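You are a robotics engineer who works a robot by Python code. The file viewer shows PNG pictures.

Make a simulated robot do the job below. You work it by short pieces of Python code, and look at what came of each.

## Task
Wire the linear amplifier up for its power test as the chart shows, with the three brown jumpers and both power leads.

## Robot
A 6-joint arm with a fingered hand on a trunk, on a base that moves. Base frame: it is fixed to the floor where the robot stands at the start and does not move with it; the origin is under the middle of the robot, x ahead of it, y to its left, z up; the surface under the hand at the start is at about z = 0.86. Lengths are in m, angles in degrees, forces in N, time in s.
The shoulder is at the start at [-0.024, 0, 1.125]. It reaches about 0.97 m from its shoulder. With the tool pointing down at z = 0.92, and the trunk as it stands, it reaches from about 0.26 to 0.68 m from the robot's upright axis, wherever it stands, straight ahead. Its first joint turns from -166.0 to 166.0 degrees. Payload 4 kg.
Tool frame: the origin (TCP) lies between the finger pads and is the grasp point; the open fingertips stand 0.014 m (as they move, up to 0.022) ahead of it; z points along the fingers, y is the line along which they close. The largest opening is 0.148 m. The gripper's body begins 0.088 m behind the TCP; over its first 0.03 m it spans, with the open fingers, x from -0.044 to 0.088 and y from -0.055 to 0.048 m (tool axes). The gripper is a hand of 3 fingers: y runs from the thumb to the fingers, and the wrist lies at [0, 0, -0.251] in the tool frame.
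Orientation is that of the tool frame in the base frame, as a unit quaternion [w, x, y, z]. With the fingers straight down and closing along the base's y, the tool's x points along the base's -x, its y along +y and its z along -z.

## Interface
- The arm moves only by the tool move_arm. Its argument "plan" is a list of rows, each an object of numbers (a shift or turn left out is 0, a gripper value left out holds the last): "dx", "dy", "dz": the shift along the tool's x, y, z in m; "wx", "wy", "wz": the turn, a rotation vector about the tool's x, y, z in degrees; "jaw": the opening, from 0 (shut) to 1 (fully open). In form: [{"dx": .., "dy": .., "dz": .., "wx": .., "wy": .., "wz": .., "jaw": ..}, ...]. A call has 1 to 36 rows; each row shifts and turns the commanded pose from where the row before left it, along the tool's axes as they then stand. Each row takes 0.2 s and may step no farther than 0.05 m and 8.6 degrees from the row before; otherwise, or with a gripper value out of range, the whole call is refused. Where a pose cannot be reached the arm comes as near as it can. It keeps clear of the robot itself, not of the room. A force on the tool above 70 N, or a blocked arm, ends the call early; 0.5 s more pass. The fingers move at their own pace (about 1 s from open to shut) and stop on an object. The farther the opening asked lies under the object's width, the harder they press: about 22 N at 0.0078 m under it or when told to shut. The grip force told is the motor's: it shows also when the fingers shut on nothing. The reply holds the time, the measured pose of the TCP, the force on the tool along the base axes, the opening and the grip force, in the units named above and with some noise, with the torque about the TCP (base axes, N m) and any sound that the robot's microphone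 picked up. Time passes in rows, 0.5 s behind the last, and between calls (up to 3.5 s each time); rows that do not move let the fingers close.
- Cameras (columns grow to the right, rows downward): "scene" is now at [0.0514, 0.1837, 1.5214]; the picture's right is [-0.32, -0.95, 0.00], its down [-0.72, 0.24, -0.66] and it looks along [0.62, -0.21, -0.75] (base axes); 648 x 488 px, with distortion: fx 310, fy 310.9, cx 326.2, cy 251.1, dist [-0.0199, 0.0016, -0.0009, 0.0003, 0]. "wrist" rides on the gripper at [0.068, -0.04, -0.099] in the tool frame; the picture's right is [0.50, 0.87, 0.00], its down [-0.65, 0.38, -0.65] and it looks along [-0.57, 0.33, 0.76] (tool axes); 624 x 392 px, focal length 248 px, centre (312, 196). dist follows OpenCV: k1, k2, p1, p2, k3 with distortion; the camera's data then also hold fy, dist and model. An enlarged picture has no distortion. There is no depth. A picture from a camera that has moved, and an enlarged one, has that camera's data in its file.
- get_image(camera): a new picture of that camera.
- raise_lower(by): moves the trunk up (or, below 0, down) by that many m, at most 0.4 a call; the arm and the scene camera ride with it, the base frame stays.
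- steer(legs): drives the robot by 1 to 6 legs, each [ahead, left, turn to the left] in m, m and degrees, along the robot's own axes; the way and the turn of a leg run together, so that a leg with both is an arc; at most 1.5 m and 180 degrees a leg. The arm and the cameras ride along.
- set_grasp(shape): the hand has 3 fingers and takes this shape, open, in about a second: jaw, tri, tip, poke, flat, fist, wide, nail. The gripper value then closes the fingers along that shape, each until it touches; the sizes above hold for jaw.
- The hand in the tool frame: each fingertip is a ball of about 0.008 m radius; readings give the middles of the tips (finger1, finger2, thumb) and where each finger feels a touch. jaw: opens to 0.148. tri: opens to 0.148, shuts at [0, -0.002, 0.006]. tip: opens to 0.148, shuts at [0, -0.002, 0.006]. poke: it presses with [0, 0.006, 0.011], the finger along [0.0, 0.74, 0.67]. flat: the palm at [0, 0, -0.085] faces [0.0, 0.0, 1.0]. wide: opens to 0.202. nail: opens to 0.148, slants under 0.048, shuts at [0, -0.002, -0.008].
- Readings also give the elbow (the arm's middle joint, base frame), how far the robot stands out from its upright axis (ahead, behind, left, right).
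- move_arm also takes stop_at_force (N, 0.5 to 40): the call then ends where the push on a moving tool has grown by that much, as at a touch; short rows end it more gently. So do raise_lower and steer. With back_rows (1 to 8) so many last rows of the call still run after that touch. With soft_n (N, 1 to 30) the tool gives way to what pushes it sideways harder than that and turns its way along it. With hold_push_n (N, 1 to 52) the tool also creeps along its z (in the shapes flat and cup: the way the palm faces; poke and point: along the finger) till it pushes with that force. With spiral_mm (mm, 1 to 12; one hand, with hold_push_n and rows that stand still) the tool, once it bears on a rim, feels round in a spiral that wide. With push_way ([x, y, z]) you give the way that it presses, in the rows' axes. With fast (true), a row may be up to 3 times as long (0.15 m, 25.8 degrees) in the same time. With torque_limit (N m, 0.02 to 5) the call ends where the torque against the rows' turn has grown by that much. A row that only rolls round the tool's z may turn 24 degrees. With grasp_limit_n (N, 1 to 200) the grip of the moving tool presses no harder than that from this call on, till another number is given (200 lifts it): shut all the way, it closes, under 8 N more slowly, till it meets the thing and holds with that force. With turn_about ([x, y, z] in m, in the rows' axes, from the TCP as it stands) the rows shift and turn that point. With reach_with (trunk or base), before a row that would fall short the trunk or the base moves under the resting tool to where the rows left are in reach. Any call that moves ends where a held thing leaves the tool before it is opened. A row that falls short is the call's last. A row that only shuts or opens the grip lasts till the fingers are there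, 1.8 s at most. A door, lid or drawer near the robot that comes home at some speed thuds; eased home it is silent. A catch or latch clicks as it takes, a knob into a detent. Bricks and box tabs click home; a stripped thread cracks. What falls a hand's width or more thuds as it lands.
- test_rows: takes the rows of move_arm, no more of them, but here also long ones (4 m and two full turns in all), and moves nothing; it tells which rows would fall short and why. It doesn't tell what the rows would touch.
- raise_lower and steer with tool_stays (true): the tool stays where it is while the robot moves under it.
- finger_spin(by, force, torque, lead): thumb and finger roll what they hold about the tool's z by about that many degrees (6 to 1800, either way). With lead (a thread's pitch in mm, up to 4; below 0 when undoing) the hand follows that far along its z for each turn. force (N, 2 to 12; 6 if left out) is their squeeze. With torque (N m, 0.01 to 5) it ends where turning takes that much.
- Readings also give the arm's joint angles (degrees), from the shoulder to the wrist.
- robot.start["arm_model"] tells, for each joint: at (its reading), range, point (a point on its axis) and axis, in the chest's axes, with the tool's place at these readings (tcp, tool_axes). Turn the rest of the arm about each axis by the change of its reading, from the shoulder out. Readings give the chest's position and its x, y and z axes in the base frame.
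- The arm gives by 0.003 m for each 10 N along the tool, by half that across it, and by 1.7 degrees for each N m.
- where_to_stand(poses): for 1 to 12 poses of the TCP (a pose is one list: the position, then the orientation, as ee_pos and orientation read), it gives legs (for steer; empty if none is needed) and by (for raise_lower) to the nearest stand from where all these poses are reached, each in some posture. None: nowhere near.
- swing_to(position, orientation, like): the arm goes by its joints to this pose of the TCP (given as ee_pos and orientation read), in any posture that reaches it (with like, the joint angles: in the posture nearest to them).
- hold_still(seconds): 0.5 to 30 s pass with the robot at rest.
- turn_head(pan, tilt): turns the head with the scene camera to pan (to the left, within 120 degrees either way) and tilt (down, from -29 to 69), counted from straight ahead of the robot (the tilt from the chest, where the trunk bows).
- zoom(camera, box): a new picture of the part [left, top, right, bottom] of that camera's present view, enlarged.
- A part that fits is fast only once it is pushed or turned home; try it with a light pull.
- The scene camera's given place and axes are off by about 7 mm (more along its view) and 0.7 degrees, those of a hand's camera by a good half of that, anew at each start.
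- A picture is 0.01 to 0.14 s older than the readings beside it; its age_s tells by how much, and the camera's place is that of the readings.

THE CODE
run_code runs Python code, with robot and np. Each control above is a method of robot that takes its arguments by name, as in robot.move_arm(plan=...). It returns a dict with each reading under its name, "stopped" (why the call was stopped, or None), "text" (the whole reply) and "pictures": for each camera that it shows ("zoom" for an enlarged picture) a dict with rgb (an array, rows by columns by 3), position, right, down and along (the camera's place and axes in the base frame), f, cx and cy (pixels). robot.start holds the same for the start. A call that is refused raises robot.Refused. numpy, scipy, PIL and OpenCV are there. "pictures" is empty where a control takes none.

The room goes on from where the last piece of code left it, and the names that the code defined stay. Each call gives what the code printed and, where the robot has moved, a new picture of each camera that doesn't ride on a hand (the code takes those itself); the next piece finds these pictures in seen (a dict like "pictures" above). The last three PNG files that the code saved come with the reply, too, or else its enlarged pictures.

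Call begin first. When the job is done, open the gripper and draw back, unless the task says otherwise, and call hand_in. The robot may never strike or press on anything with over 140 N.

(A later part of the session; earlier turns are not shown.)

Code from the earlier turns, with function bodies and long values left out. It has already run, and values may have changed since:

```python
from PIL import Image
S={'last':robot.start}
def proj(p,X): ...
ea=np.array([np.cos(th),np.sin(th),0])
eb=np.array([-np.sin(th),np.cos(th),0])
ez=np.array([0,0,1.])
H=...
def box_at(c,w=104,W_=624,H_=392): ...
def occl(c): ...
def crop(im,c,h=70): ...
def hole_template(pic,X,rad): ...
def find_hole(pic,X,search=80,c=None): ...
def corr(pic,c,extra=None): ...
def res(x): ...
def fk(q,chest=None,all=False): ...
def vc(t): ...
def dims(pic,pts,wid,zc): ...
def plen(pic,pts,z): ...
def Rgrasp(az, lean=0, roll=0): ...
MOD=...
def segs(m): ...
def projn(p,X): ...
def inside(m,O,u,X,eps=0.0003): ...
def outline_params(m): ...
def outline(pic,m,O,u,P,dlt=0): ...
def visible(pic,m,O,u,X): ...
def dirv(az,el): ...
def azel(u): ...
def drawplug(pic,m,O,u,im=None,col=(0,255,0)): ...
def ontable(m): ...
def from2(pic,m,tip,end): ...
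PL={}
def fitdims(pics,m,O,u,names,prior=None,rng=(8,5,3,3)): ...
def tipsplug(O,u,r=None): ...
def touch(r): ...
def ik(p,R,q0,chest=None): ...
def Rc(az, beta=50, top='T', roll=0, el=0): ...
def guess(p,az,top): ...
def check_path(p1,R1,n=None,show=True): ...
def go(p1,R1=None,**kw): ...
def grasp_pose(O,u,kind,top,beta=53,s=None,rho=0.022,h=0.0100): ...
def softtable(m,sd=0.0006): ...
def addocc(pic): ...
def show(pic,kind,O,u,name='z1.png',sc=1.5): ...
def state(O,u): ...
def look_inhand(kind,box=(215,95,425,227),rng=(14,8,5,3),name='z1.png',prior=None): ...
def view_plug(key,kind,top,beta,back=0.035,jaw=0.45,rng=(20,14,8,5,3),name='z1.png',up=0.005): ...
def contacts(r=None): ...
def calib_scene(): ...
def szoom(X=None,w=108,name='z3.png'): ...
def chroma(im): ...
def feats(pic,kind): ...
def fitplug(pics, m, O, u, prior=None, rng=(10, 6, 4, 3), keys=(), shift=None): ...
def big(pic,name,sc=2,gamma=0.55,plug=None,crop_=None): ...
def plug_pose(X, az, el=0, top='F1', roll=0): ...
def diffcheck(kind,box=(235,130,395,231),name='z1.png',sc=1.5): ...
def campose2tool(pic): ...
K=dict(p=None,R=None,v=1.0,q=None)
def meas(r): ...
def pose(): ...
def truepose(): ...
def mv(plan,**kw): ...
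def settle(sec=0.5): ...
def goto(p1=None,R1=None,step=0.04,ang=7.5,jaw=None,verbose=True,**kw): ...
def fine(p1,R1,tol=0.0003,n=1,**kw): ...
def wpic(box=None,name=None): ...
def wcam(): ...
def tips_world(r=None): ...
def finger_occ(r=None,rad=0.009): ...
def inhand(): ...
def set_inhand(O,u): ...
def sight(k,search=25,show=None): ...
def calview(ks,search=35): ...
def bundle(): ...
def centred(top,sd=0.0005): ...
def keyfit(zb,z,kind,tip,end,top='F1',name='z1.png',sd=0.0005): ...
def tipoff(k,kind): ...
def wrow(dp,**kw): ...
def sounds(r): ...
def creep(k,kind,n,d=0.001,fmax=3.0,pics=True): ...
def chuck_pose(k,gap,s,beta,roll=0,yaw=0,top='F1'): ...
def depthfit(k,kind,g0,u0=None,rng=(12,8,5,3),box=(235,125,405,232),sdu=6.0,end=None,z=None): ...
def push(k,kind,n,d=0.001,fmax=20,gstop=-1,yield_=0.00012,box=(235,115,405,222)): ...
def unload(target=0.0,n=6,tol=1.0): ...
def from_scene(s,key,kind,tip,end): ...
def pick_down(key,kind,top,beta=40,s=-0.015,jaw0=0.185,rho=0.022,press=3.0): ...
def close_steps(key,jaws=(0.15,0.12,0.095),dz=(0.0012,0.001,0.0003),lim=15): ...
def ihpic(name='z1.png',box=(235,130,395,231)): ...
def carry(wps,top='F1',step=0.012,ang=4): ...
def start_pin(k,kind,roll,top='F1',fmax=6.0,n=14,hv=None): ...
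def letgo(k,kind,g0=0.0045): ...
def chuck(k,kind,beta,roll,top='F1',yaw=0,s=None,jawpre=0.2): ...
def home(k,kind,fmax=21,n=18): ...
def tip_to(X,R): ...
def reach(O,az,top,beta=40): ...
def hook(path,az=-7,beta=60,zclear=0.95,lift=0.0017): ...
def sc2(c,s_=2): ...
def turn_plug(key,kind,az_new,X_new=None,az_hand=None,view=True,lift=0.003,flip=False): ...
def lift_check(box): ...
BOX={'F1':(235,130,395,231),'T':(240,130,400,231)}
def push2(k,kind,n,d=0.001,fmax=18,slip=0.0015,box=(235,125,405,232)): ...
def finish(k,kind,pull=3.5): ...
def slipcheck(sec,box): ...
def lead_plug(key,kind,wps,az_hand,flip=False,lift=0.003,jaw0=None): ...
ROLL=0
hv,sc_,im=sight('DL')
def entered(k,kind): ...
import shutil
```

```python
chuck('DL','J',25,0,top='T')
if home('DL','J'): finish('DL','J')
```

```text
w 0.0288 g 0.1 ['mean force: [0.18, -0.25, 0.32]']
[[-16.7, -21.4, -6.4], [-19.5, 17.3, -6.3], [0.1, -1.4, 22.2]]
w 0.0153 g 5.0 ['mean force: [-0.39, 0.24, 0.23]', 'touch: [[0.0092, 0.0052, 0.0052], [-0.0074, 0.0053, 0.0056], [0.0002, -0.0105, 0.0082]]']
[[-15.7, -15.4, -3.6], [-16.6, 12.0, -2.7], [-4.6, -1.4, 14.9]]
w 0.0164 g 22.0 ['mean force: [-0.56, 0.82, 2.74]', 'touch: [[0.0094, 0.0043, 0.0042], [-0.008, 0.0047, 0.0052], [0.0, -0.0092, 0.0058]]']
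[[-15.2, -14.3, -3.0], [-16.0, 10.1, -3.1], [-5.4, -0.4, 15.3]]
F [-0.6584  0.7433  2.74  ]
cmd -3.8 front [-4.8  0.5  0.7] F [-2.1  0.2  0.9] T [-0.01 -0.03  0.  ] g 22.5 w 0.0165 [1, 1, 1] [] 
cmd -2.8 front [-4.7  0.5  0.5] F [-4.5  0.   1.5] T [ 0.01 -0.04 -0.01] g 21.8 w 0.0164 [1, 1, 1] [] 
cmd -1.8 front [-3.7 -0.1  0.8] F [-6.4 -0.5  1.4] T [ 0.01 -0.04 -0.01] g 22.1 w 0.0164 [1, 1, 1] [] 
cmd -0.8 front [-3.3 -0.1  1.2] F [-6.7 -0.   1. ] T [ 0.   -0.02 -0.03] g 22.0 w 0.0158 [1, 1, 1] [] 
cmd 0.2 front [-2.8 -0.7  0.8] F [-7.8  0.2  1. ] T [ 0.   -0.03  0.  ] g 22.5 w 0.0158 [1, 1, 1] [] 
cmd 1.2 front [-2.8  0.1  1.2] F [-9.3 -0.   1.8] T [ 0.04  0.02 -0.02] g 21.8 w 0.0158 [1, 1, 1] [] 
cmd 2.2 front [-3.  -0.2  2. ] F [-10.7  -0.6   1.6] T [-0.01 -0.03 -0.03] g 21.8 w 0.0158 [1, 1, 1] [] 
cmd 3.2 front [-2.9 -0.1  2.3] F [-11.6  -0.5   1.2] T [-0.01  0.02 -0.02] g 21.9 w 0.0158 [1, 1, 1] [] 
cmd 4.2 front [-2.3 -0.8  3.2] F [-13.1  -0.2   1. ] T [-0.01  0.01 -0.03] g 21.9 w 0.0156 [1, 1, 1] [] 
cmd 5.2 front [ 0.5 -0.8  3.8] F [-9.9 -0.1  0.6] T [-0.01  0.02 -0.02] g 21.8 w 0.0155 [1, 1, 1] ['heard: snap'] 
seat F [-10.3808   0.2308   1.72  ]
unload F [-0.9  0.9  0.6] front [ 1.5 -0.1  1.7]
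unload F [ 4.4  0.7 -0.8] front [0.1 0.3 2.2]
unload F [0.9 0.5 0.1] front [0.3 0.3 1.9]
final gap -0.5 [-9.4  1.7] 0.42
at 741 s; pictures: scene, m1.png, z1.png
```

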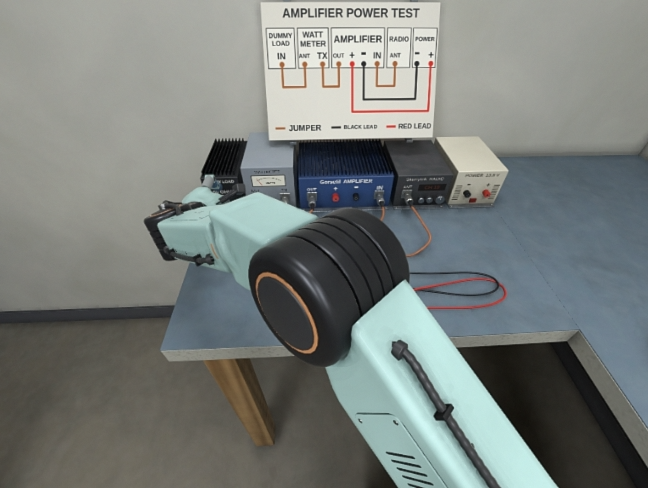

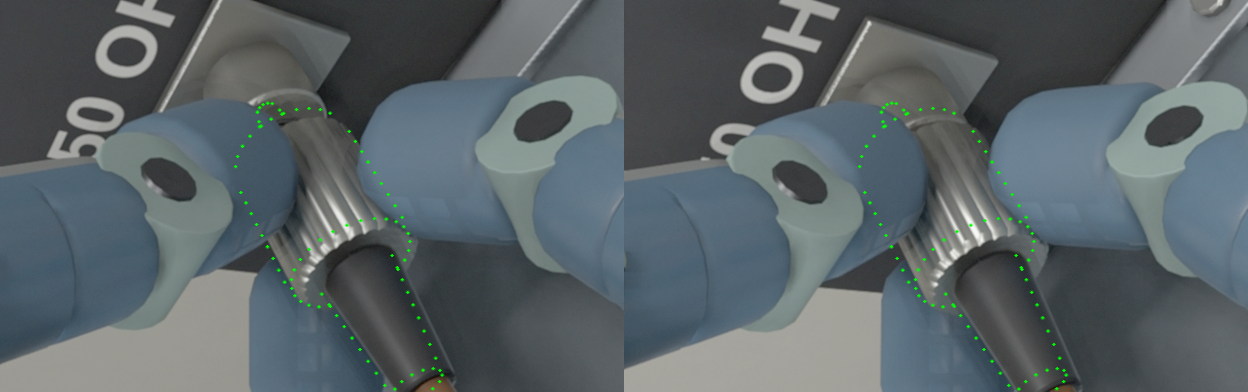

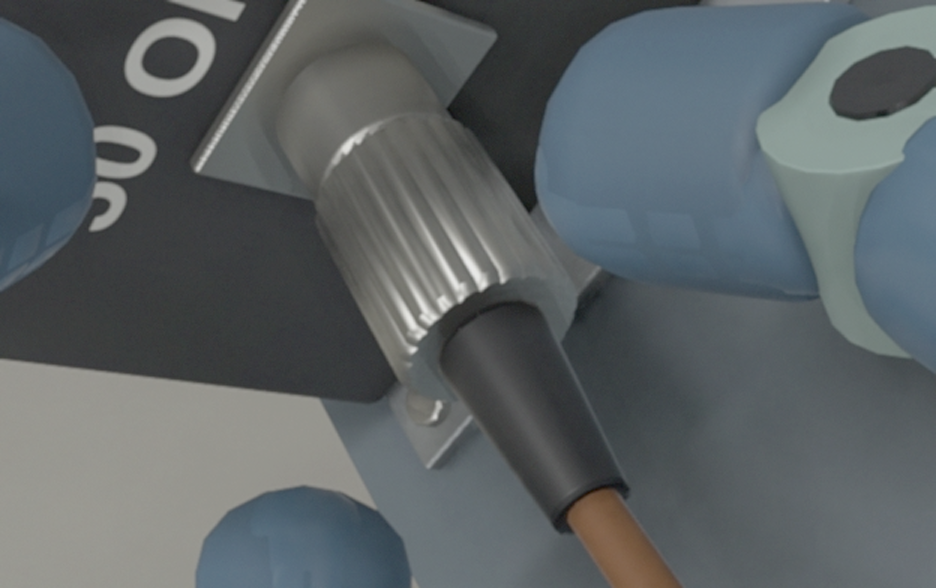

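```python
go(pose()[0]-0.04*ea+0.07*ez,step=0.015)
go([0.56,0.2,1.04],Rc(-20,60,'T'),step=0.03); go([0.55,-0.05,1.05],Rc(-80,88,'T'),step=0.03); settle()
s=szoom(np.array([0.56,0.24,0.87]),w=200,name=None); sb=big(s,'z3.png',2,gamma=0.8)
```

```text
at 747 s; pictures: scene, z3.png
```

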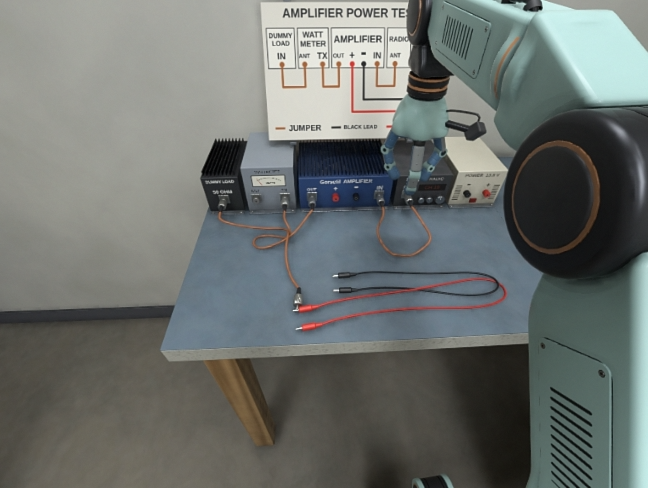

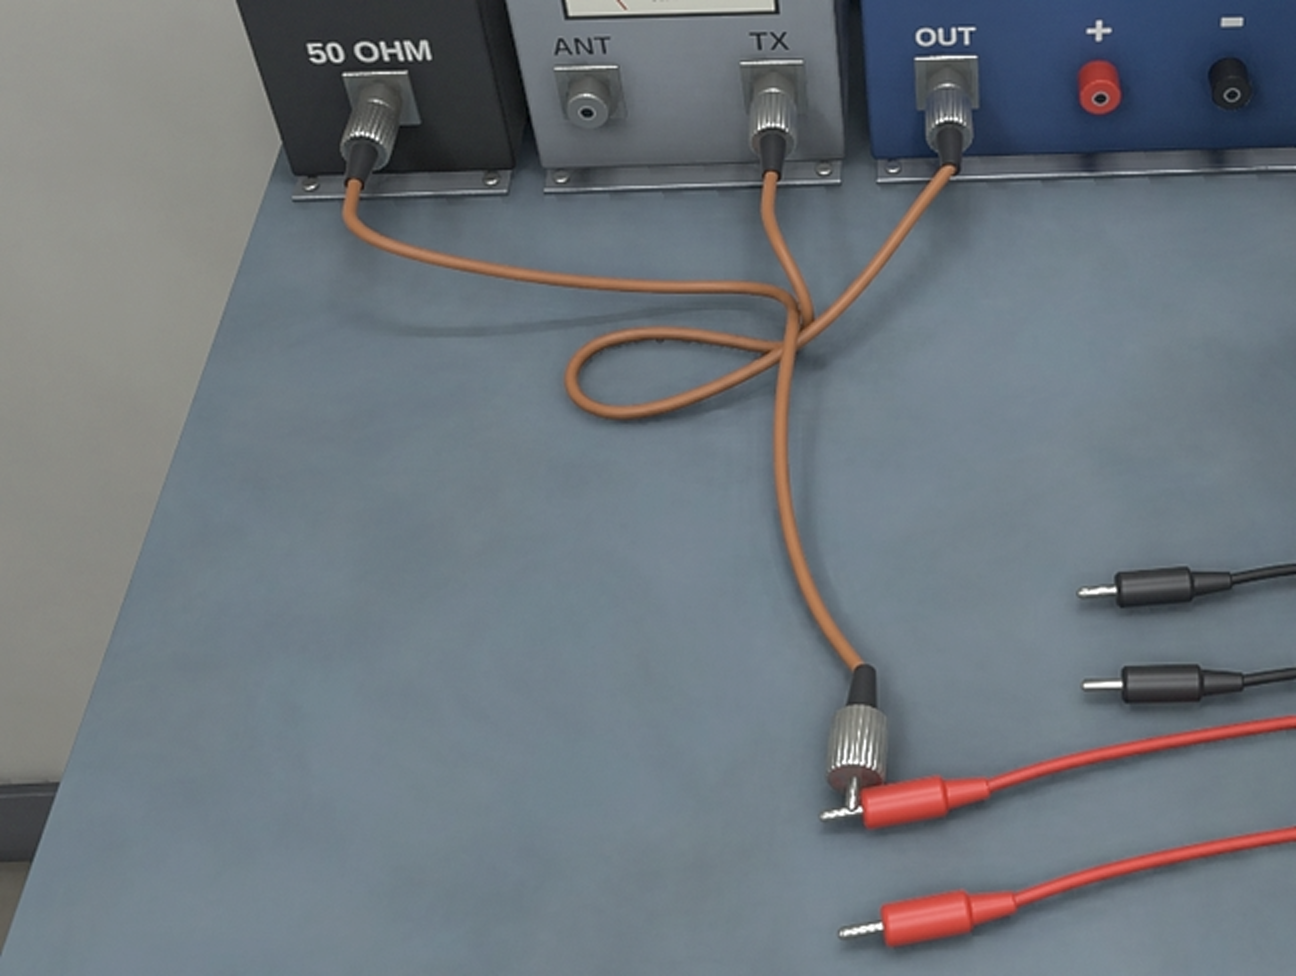

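```python
from_scene(s,'J3b','J',sc2((852,809)),sc2((863,668)))
reach((0.445,0.255),-85,'T',38)
go([0.46,0.15,1.02],Rgrasp(-3),step=0.03)
lead_plug('J3b','J',[(0.475,0.215,180),(0.46,0.27,195),(0.44,0.33,225),(0.435,0.335,260),(0.44,0.305,275)],azel(PL['J3b'][1])[0]%360,flip=True,lift=0.004)
```

```text
J3b [0.4286 0.1872 0.8694] [169.3  -0.2] 0.0524 0.13
(0.445, 0.255) -85 T [([-47.0, 46.0, 61.0, -45.0, 104.0, -41.0], 0.0), ([-48.0, 43.0, 58.0, -45.0, 109.0, -45.0], 0.0)]
J3b [0.4281 0.1869 0.8686] [168.3   0.8] 0.32
w 0.0202 g 4.0 ['mean force: [-0.34, 0.6, 0.46]', 'touch: [[0.0124, 0.007, 0.0063], [-0.0113, 0.0049, 0.0078], [0.0003, -0.0116, 0.0074]]']
[[4.2, -17.2, 0.4], [-26.7, -15.8, 1.0], [-10.9, 10.2, 0.6]]
w 0.0199 g 4.3 ['mean force: [-0.37, -0.02, -0.24]', 'touch: [[0.0127, 0.0058, 0.0058], [-0.0119, 0.0036, 0.0068], [-0.0001, -0.0121, 0.0072]]']
[[5.1, -17.3, 0.8], [-26.6, -16.0, 1.4], [-11.5, 10.2, 0.6]]
left at [0.4431 0.262  0.8712] [-83.7   5.3] 0.22
at 774 s; pictures: scene, z1.png, z2.png
```

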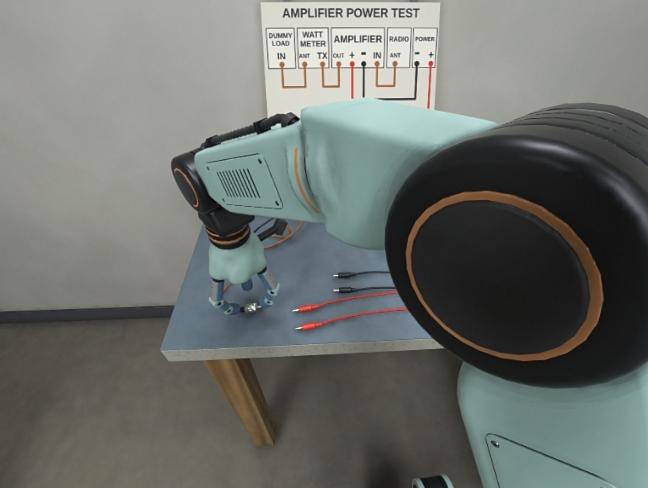

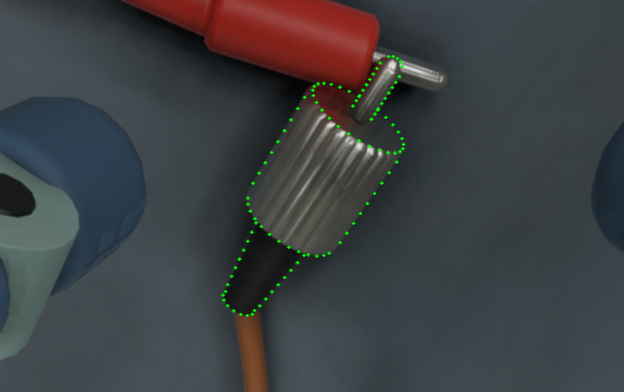

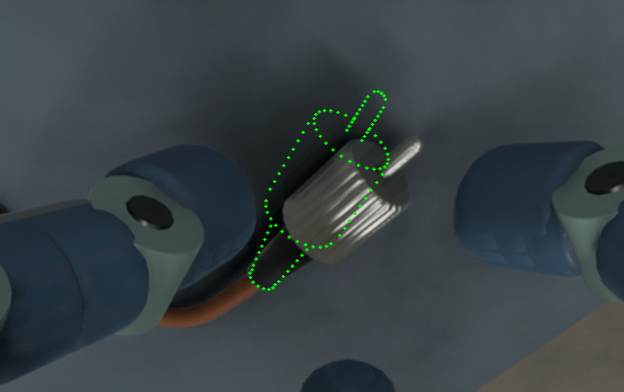

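```python
O,u=PL['J3b']; z=addocc(wpic(box_at(proj(wcam(),O-0.015*u),220)))
O,u,L=from2(z,MOD['J'],(421,142),(255,281)); print(O,azel(u),L)
O,u,e=fitplug([z],MOD['J'],O,u,softtable(MOD['J']),rng=(14,8,5,3)); PL['J3b']=(O,u); print(O,azel(u),e); show(z,'J',O,u,'z2.png',1)
reach(O[:2],azel(u)[0],'T',38)
```

```text
[0.4326 0.2651 0.8694] [-100.9837    0.    ] 0.049489260123743876
[0.434  0.2639 0.8719] [-97.4346   8.3983] 0.31103620122567827
[0.434  0.2639] -97.43459027243111 T [([-45.0, 53.0, 47.0, -39.0, 115.0, -37.0], 0.0), ([-46.0, 50.0, 43.0, -41.0, 120.0, -41.0], 0.0)]
at 774 s; pictures: z2.png
```

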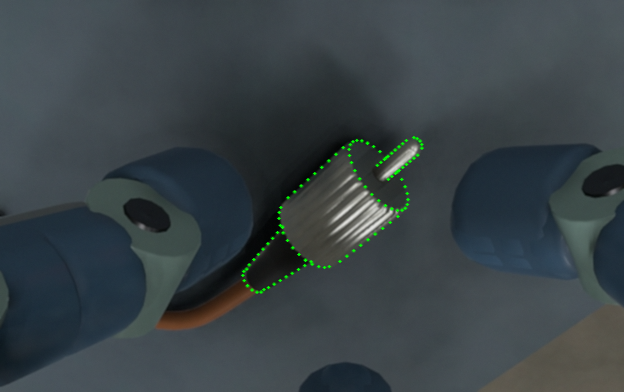

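```python
go(pose()[0]+[0,0,0.06],step=0.02)
for a in (30,-40): go([0.45,0.26,0.98],Rgrasp(a),step=0.03,ang=8)
lead_plug('J3b','J',[(0.442,0.28,-80),(0.455,0.258,-45),(0.495,0.245,-10)],-97,lift=0.004)
go(pose()[0]+[-0.02,0,0.06],step=0.02); wpic(name='z3.png');
```

```text
J3b [0.4345 0.2633 0.8726] [-96.7  11.5] 0.46
w 0.0203 g 4.1 ['mean force: [0.08, -0.23, 0.4]', 'touch: [[0.0108, 0.0035, 0.0051], [-0.0114, 0.0052, 0.0053], [0.0004, -0.012, 0.0059]]']
[[-24.7, 16.6, 2.8], [4.0, 17.5, -4.7], [-11.4, -10.7, -0.9]]
w 0.0199 g 4.4 ['mean force: [0.31, 0.54, 0.81]', 'touch: [[0.0109, 0.0036, 0.006], [-0.0118, 0.0054, 0.0058], [0.0003, -0.0113, 0.0055]]']
[[-25.9, 14.5, 3.3], [3.4, 17.1, -3.1], [-11.4, -11.1, 0.0]]
left at [0.5363 0.2336 0.8737] [-25.6  25.4] 0.21
at 804 s; pictures: scene, z1.png, z2.png, z3.png
```

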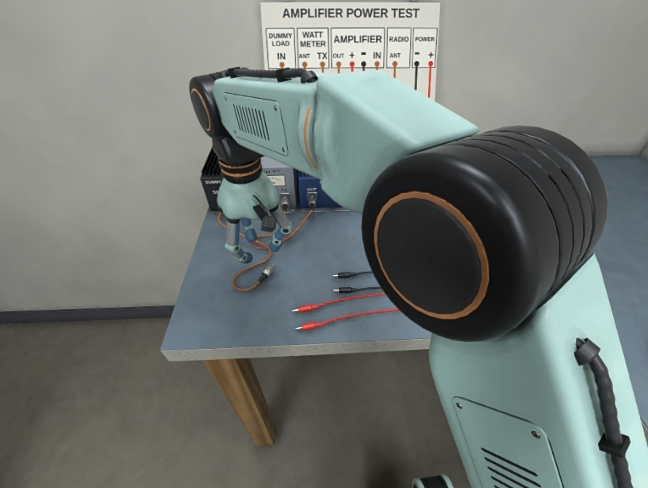

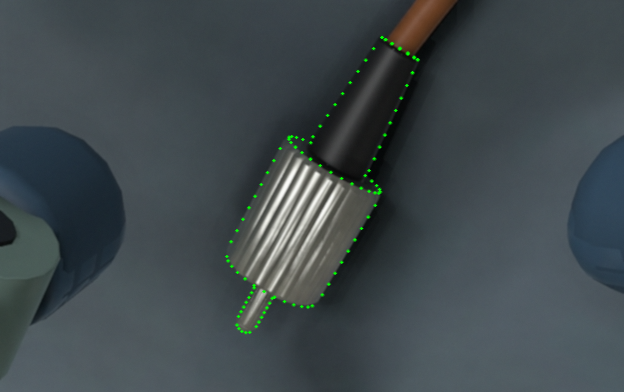

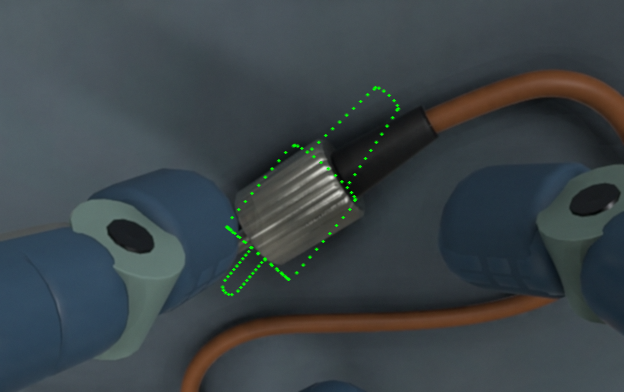

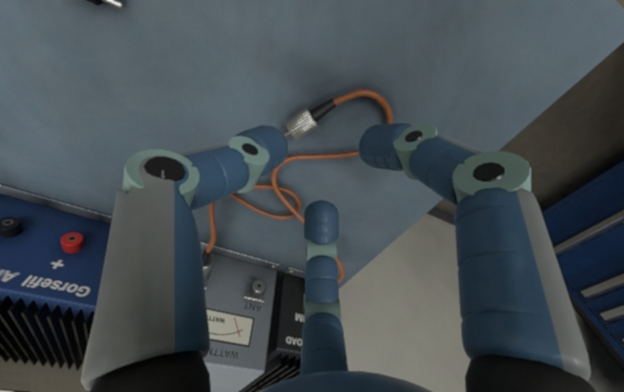

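```python
s=szoom(np.array([0.56,0.25,0.87]),w=130,name=None); sb=big(s,'z3.png',2,gamma=0.8)
```

```text
at 804 s; pictures: z3.png
```

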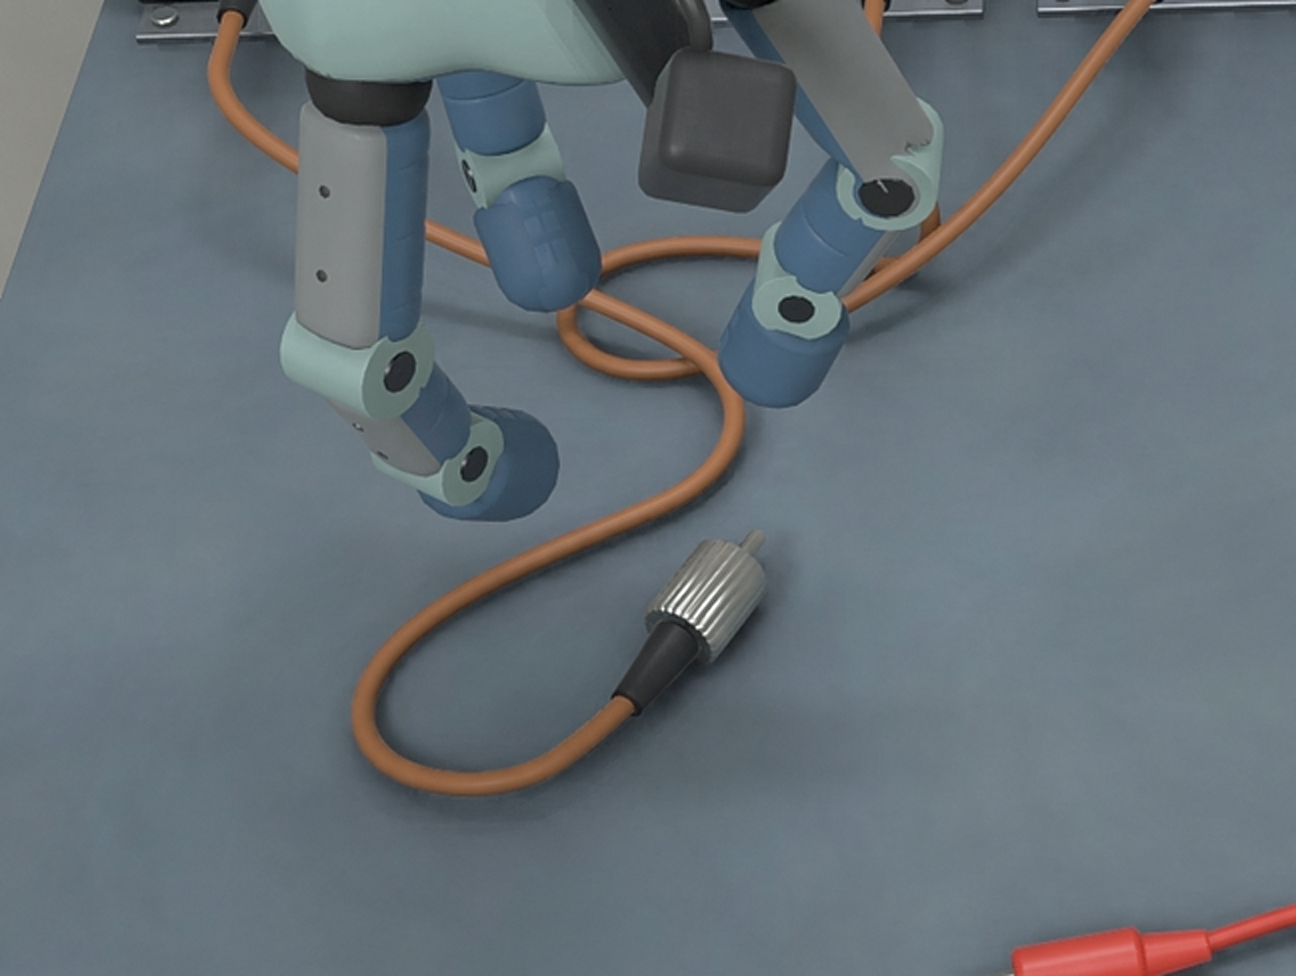

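```python
from_scene(s,'J3b','J',sc2((760,532)),sc2((626,703)))
O,u=PL['J3b']; pg,Rg=grasp_pose(O,u,'J','T',38)
go(pg-Rg[:,2]*0.035+[0,0,0.08],Rc(azel(u)[0],70,'T'),step=0.025,ang=6,jaw=0.45); go(pg-Rg[:,2]*0.035+[0,0,0.04],Rg,step=0.025,ang=6)
z=view_plug('J3b','J','T',38,up=0.012,rng=(20,14,8,5,3),name='z2.png')
```

```text
J3b [0.5335 0.2332 0.8693] [-34.9   0.1] 0.0526 0.1
J3b [0.5327 0.2331 0.8685] [-35.391    1.2728] 0.34 [-47.6, 24.0, 0.0, 96.7, -70.3, 66.7, -58.6]
at 811 s; pictures: scene, z2.png
```

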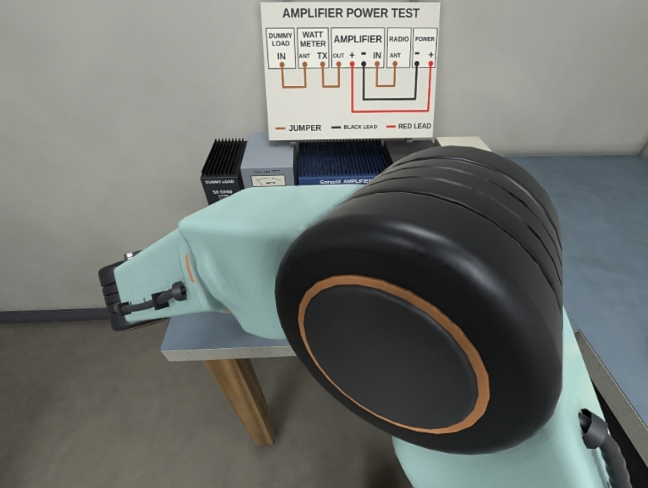

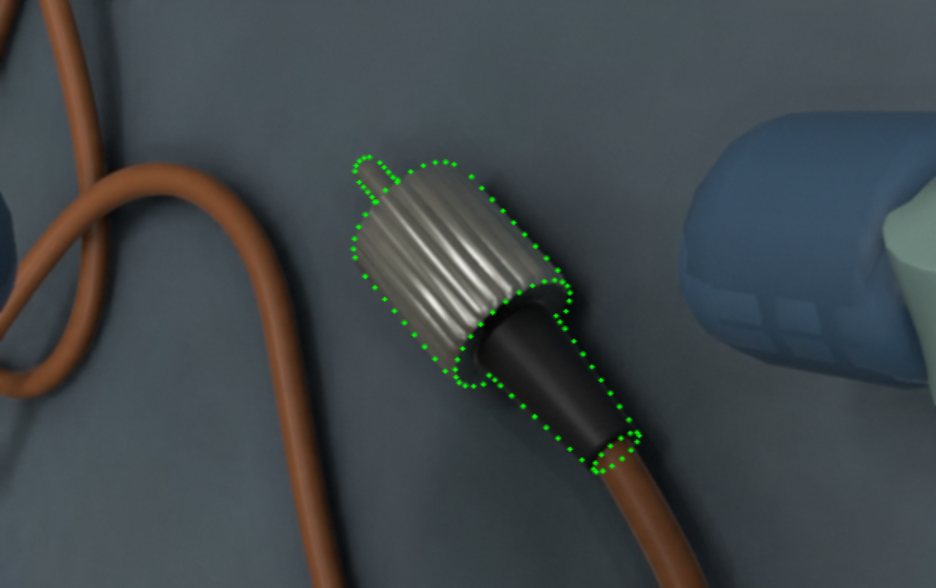

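```python
pick_down('J3b','J','T',beta=38,s=-0.0155,jaw0=0.18,press=3); close_steps('J3b',dz=(0.0015,0.0012,0.0003)); lift_check(BOX['T']); slipcheck(1.5,BOX['T'])
```

```text
w 0.0265 g 0.1 ['mean force: [-0.1, -0.38, 3.33]', 'touch: [[0.0216, 0.0169, 0.0109], [-0.0211, 0.0173, 0.011], -]']
[[-16.8, -18.3, 0.3], [-15.5, 17.0, -0.4], [4.9, -0.0, 23.5]]
w 0.0212 g 0.1 ['mean force: [-0.27, 0.21, 3.66]', 'touch: [[0.0184, 0.0153, 0.0109], [-0.0166, 0.0148, 0.0101], -]']
[[-15.0, -16.2, -0.1], [-15.6, 15.6, -0.1], [2.7, -0.2, 21.9]]
w 0.0183 g 0.1 ['mean force: [0.5, -0.27, 4.33]', 'touch: [[0.0152, 0.0125, 0.0095], [-0.0149, 0.0126, 0.009], -]']
[[-14.8, -14.9, -0.2], [-13.9, 15.9, -0.5], [0.4, 0.7, 19.1]]
w 0.0171 g 8.0 ['mean force: [0.09, -0.3, 2.39]', 'touch: [[0.0098, 0.005, 0.0047], [-0.0079, 0.0048, 0.0055], [-0.0002, -0.007, 0.007]]']
[[-13.5, -14.8, 1.3], [-13.5, 15.0, -0.1], [-3.8, 0.5, 14.8]]
w 0.0169 g 6.8 ['mean force: [0.27, -0.07, -0.35]', 'touch: [[0.0098, 0.006, 0.0063], [-0.009, 0.0064, 0.0054], [-0.0006, -0.0056, 0.0082]]']
[[-15.3, -14.6, -0.5], [-13.8, 13.9, -1.0], [-5.8, 0.8, 14.5]]
w 0.0173 g 10.3 ['mean force: [-0.26, -0.22, -0.24]', 'touch: [[0.0103, 0.0057, 0.0054], [-0.0086, 0.0064, 0.0048], [0.0, -0.0063, 0.0074]]']
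[[-15.0, -14.2, -1.4], [-13.6, 14.2, -0.3], [-5.1, 1.0, 14.8]]
[[-14.0, -9.9, -0.1], [-14.9, 9.0, -0.3], [-4.9, 0.4, 7.9]]
creep mm 0.88 0.96 10.2 [[0.0098, 0.0046, 0.0046], [-0.0081, 0.005, 0.0048], [-0.0003, -0.0065, 0.0061]]
at 835 s; pictures: scene, z1.png
```

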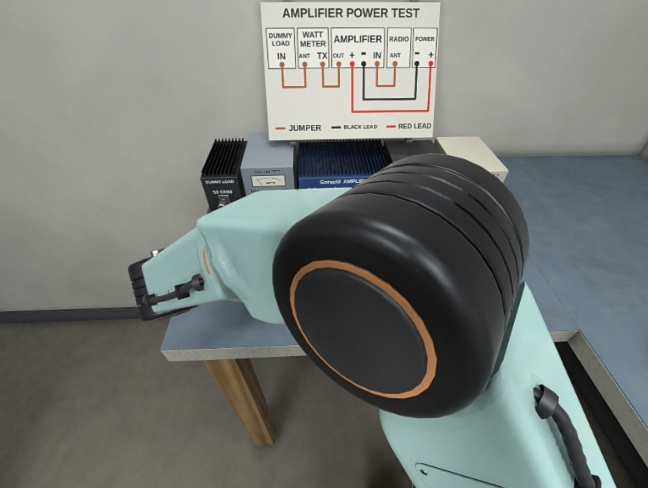

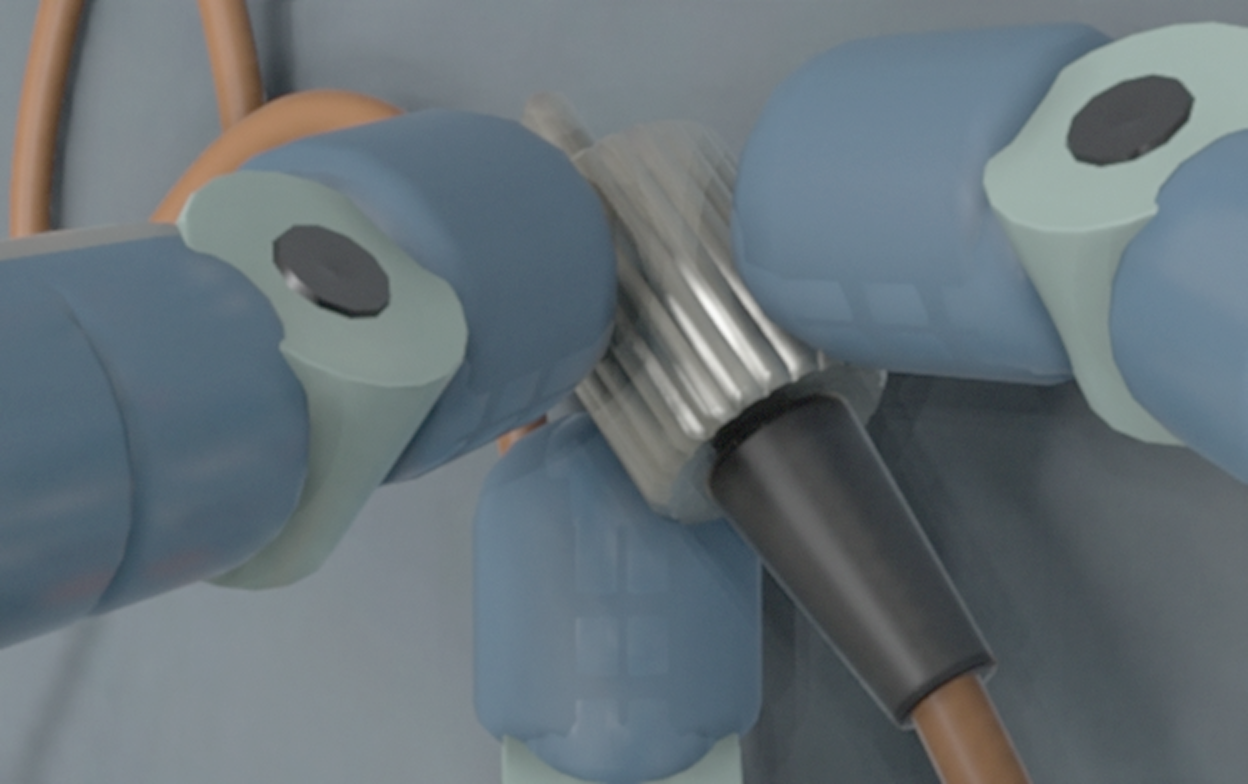

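```python
q=keyfit(S['zb'],S['z'],'J',(543,115),(947,693),top='T',name=None)
def pairheld(top):
    t=S['last'].get('touch') or [None]*3; i={'F1':(1,2),'T':(0,1)}[top]; return t[i[0]] is not None and t[i[1]] is not None
def carry(wps,top='T',step=0.01,ang=4):
    for X,az,rl in wps:
        for tries in range(3):
            r=go(*plug_pose(X,az,roll=rl,top=top),step=step,ang=ang)
            if not r['stopped']: break
            r=settle()
            if not pairheld(top): print('not held'); return False
    r=settle(); print('carried',r['joint angles'],r['grip_force'],r['mean force'],r.get('touch')); return pairheld(top)
ROLL=0
ok=carry([([0.56,0.235,0.915],-28,0),([0.64,0.25,0.915],-12,0),(H['WA']-0.035*ea-0.003*ez-0.006*eb,-7.2,ROLL)])
K['v']=max(K['v'],0.2); mv([wrow(0.002*ea)]); settle()
hv,sc_,im=sight('WA'); Image.fromarray(im).save('z2.png'); ihpic(box=BOX['T']);
```

```text
in hand [ 0.6 -2.7 18.9] [ 0.052 -0.607  0.793] azel [-38.5  -0.6] moved [ 1.5 -1.1 -2.1] e 0.43 [[-15.0, -14.9, 1.0], [-16.9, 13.1, 2.1], [-7.7, 0.6, 16.3]]
carried [-28.5, 29.6, 0.0, 84.2, -80.9, 27.9, -82.7] 9.1 [-0.33, -0.02, -0.46] [[0.0086, 0.006, 0.0048], [-0.0075, 0.0061, 0.0047], [-0.0006, -0.0043, 0.0057]]
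sight WA score 80 occ False offset [ 0.    0.51 -1.47]
at 842 s; pictures: scene, z2.png, z1.png
```

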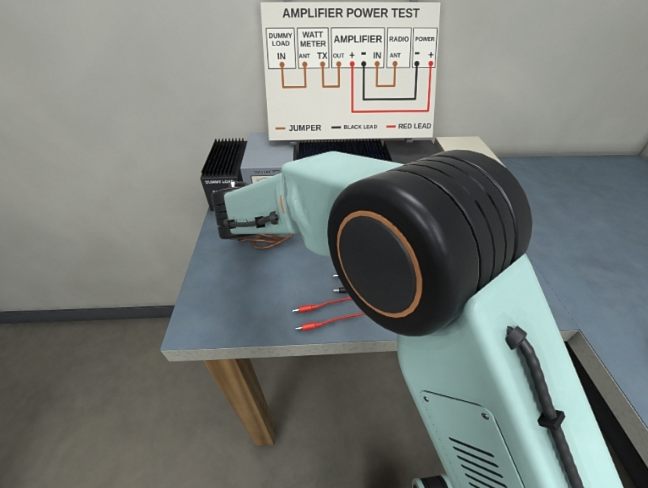

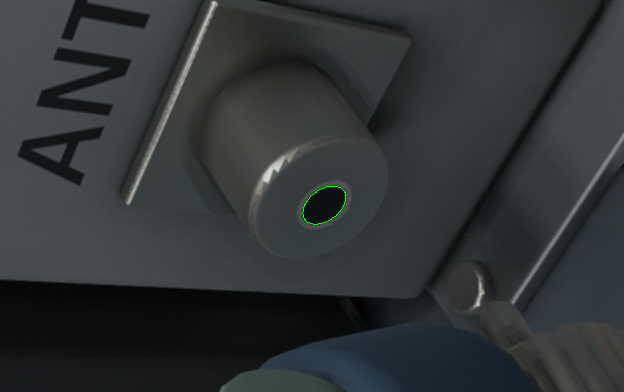

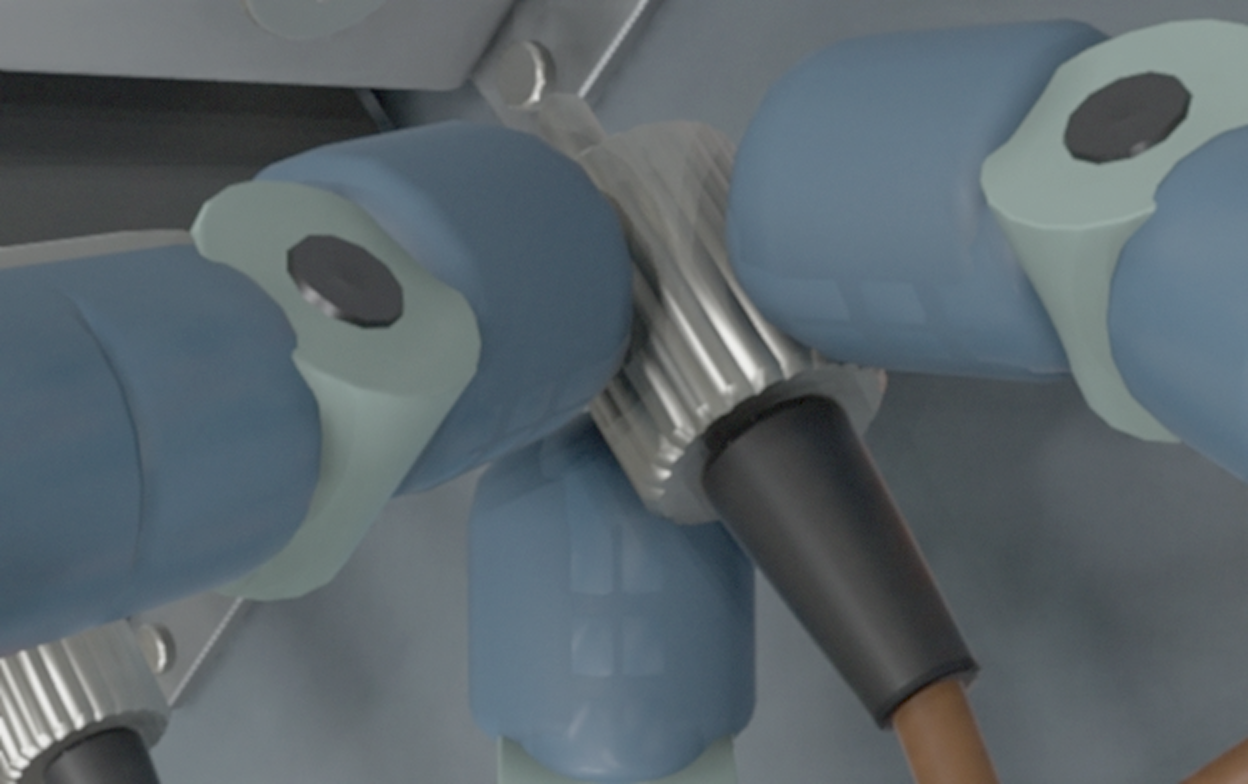

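```python
q=keyfit(S['zb'],S['z'],'J',(560,113),(929,698),top='T',name='z3.png')
start_pin('WA','J',ROLL,top='T',hv=0.5*(hv+H['WA'])+0.25*(hv-H['WA']),fmax=6.0)
```

```text
in hand [ 1.  -2.3 19. ] [ 0.059 -0.551  0.833] azel [-7.5 -3.9] moved [-0.1 -0.4 -0.3] e 0.3 [[-15.8, -14.7, 0.1], [-17.2, 12.5, 1.2], [-8.5, 0.2, 14.8]]
sight WA score 63 occ False offset [ 0.    0.57 -2.1 ]
cmd 0.4 tip [ 0.4  0.3 -0.6] F [ 0.1  0.2 -0.2] g 8.9 w 0.0172 [True, True, True] [] 
cmd 1.4 tip [ 1.4  0.3 -0.6] F [-0.4 -0.2 -0.1] g 9.2 w 0.0172 [True, True, True] [] 
cmd 2.4 tip [ 2.4  0.3 -0.6] F [-1.2 -0.3  0.1] g 9.9 w 0.0175 [True, True, True] [] 
cmd 3.4 tip [ 3.4  0.3 -0.6] F [-1.4 -0.   0.2] g 9.6 w 0.0172 [True, True, True] [] 
cmd 4.4 tip [ 4.4  0.3 -0.6] F [-1.8 -0.2  0. ] g 7.9 w 0.0174 [True, True, True] [] 
cmd 5.4 tip [3.8 0.5 0.1] F [-2.9 -0.3  0.5] g 9.3 w 0.0175 [True, True, True] [] 
cmd 6.4 tip [ 4.2  0.3 -0.1] F [-3.9 -0.3 -0.1] g 10.4 w 0.0178 [True, True, True] [] 
cmd 7.4 tip [ 4.5  0.5 -0.5] F [-4.7 -0.1  0. ] g 9.8 w 0.0178 [True, True, True] [] 
cmd 8.4 tip [ 5.9  0.3 -0.2] F [-4.4 -0.1  0.5] g 10.0 w 0.0178 [True, True, True] [] 
cmd 9.4 tip [ 6.1  0.5 -0.8] F [-5.1 -0.4  0.7] g 10.2 w 0.0177 [True, True, True] [] 
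cmd 10.4 tip [7.5 0.4 0.7] F [-6.2 -0.   0.7] g 10.3 w 0.0181 [True, True, True] []
at 859 s; pictures: scene, z3.png, m1.png
```

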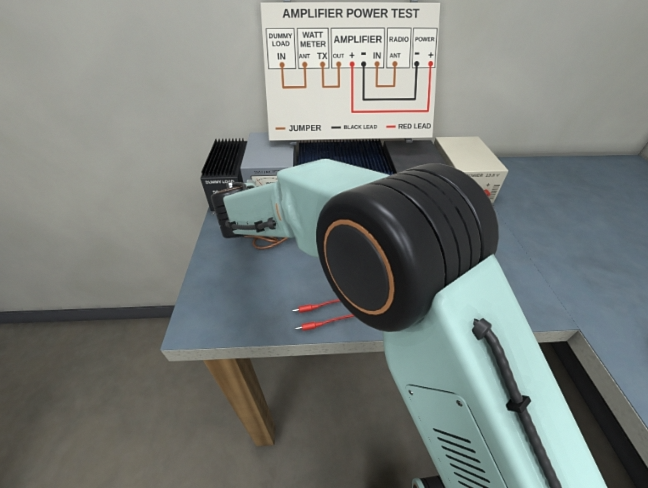

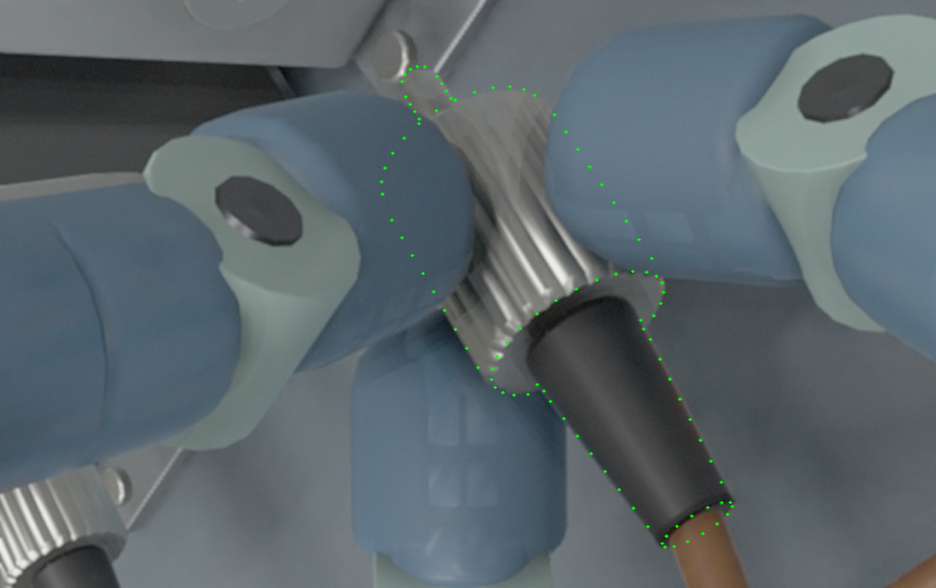

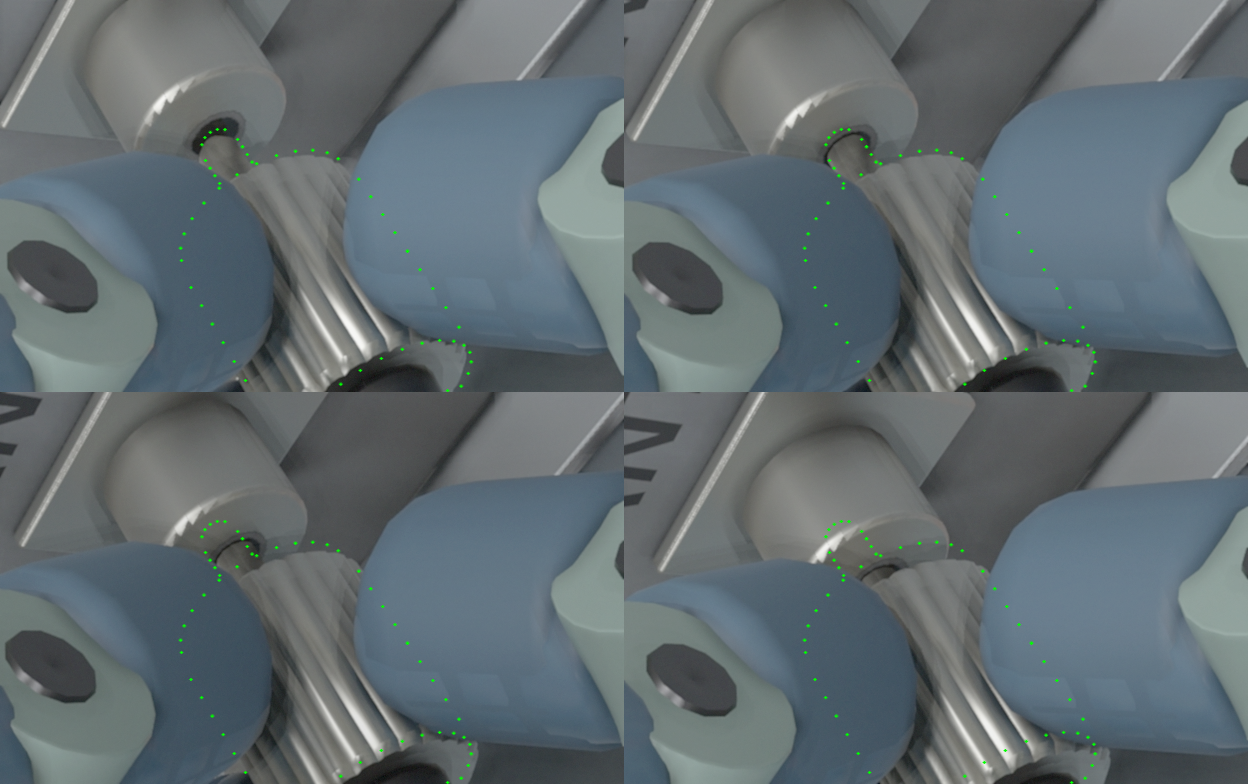

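```python
letgo('WA','J',g0=0.005)
import shutil; shutil.copy('z1.png','z0.png')
if 0.002<S['gap']<0.0075 and check_path(*chuck_pose('WA',S['gap'],-0.014,25,0,0,'T')):
    chuck('WA','J',25,0,top='T')
    if home('WA','J'): finish('WA','J')
```

```text
gap 3.2 [-4.9 11.7] 0.33
path ok min [ -30.   33.   82. -106.   31.  -70.    0.] max [-29.  36.  82. -95.  37. -59.   0.] end [ -30.   36.   82. -106.   37.  -59.    0.]
w 0.0296 g 0.0 ['mean force: [-0.49, -0.13, -0.13]']
[[-19.4, -23.0, -5.7], [-18.3, 16.3, -5.4], [1.3, -3.4, 22.5]]
w 0.0147 g 4.3 ['mean force: [0.4, 0.25, 0.52]', 'touch: [[0.0057, 0.0036, 0.0051], [-0.0084, 0.0047, 0.0049], [0.0, -0.0114, 0.0071]]']
[[-16.1, -15.7, -2.4], [-16.6, 10.2, -2.4], [-2.0, -4.7, 16.6]]
w 0.0149 g 15.6 ['mean force: [-0.52, 0.46, 1.59]', 'touch: [[0.0059, 0.004, 0.0038], [-0.0088, 0.0046, 0.0038], [0.0001, -0.011, 0.0074]]']
[[-15.9, -15.4, -0.8], [-14.7, 8.6, -3.3], [-2.8, -5.0, 16.0]]
F [-0.5736  0.3912  1.59  ]
cmd -2.2 front [-2.2  0.   0.2] F [-1.7 -0.1  0.8] T [ 0.02 -0.05  0.02] g 19.4 w 0.015 [1, 1, 1] [] 
cmd -1.2 front [-2.2 -0.6  1.1] F [-4.4 -0.3  0.1] T [-0.03 -0.06  0.  ] g 21.9 w 0.0151 [1, 1, 1] [] 
cmd -0.2 front [-2.3 -0.5  1.4] F [-4.9 -0.4  1.4] T [-0.   -0.04  0.  ] g 22.2 w 0.0147 [1, 1, 1] [] 
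cmd 0.8 front [-2.9 -1.3  1.2] F [-6.9 -0.8  1.1] T [-0.01 -0.   -0.02] g 21.6 w 0.0147 [1, 1, 1] [] 
cmd 1.8 front [-2.8 -1.3  1.7] F [-9.3 -1.2  1. ] T [ 0.01 -0.04 -0.02] g 22.1 w 0.0146 [1, 1, 1] [] 
cmd 2.8 front [-2.  -1.7  2.9] F [-11.9  -1.    1.1] T [-0.01 -0.02  0.01] g 22.0 w 0.0146 [1, 1, 1] [] 
cmd 3.8 front [-1.1 -1.1  2.9] F [-13.7  -1.6   0.2] T [-0.    0.01 -0.02] g 22.4 w 0.0148 [1, 1, 1] [] 
cmd 4.8 front [-0.8 -1.6  2.5] F [-13.9  -0.1   1.8] T [0.01 0.   0.06] g 21.4 w 0.0148 [1, 1, 1] [] 
cmd 5.8 front [-0.2 -1.2  2.7] F [-16.8  -1.4   0.8] T [-0.05  0.    0.  ] g 22.2 w 0.0149 [1, 1, 1] [] 
cmd 6.8 front [-0.6 -0.9  1.9] F [-17.1  -0.7   0.1] T [-0.03 -0.02  0.  ] g 22.0 w 0.0149 [1, 1, 1] [] 
cmd 7.8 front [ 0.4 -1.2  1.7] F [-17.4  -0.    0.8] T [0.   0.   0.01] g 22.0 w 0.0156 [1, 1, 1] [] 
cmd 8.8 front [ 3.5 -1.8  1.3] F [-13.    1.3   1.4] T [-0.02 -0.06  0.01] g 22.2 w 0.0156 [1, 1, 1] ['heard: snap'] 
seat F [-13.4293   0.9846   0.09  ]
unload F [-0.4 -0.  -0.1] front [ 3.7 -0.6  2. ]
unload F [ 2.6 -0.   0. ] front [ 3.1 -1.7  1.9]
unload F [ 0.1 -0.2 -0. ] front [ 4.1 -1.2  1.8]
final gap -0.6 [-8.7 -0.2] 0.31
at 894 s; pictures: scene, z0.png, m1.png, z1.png
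```

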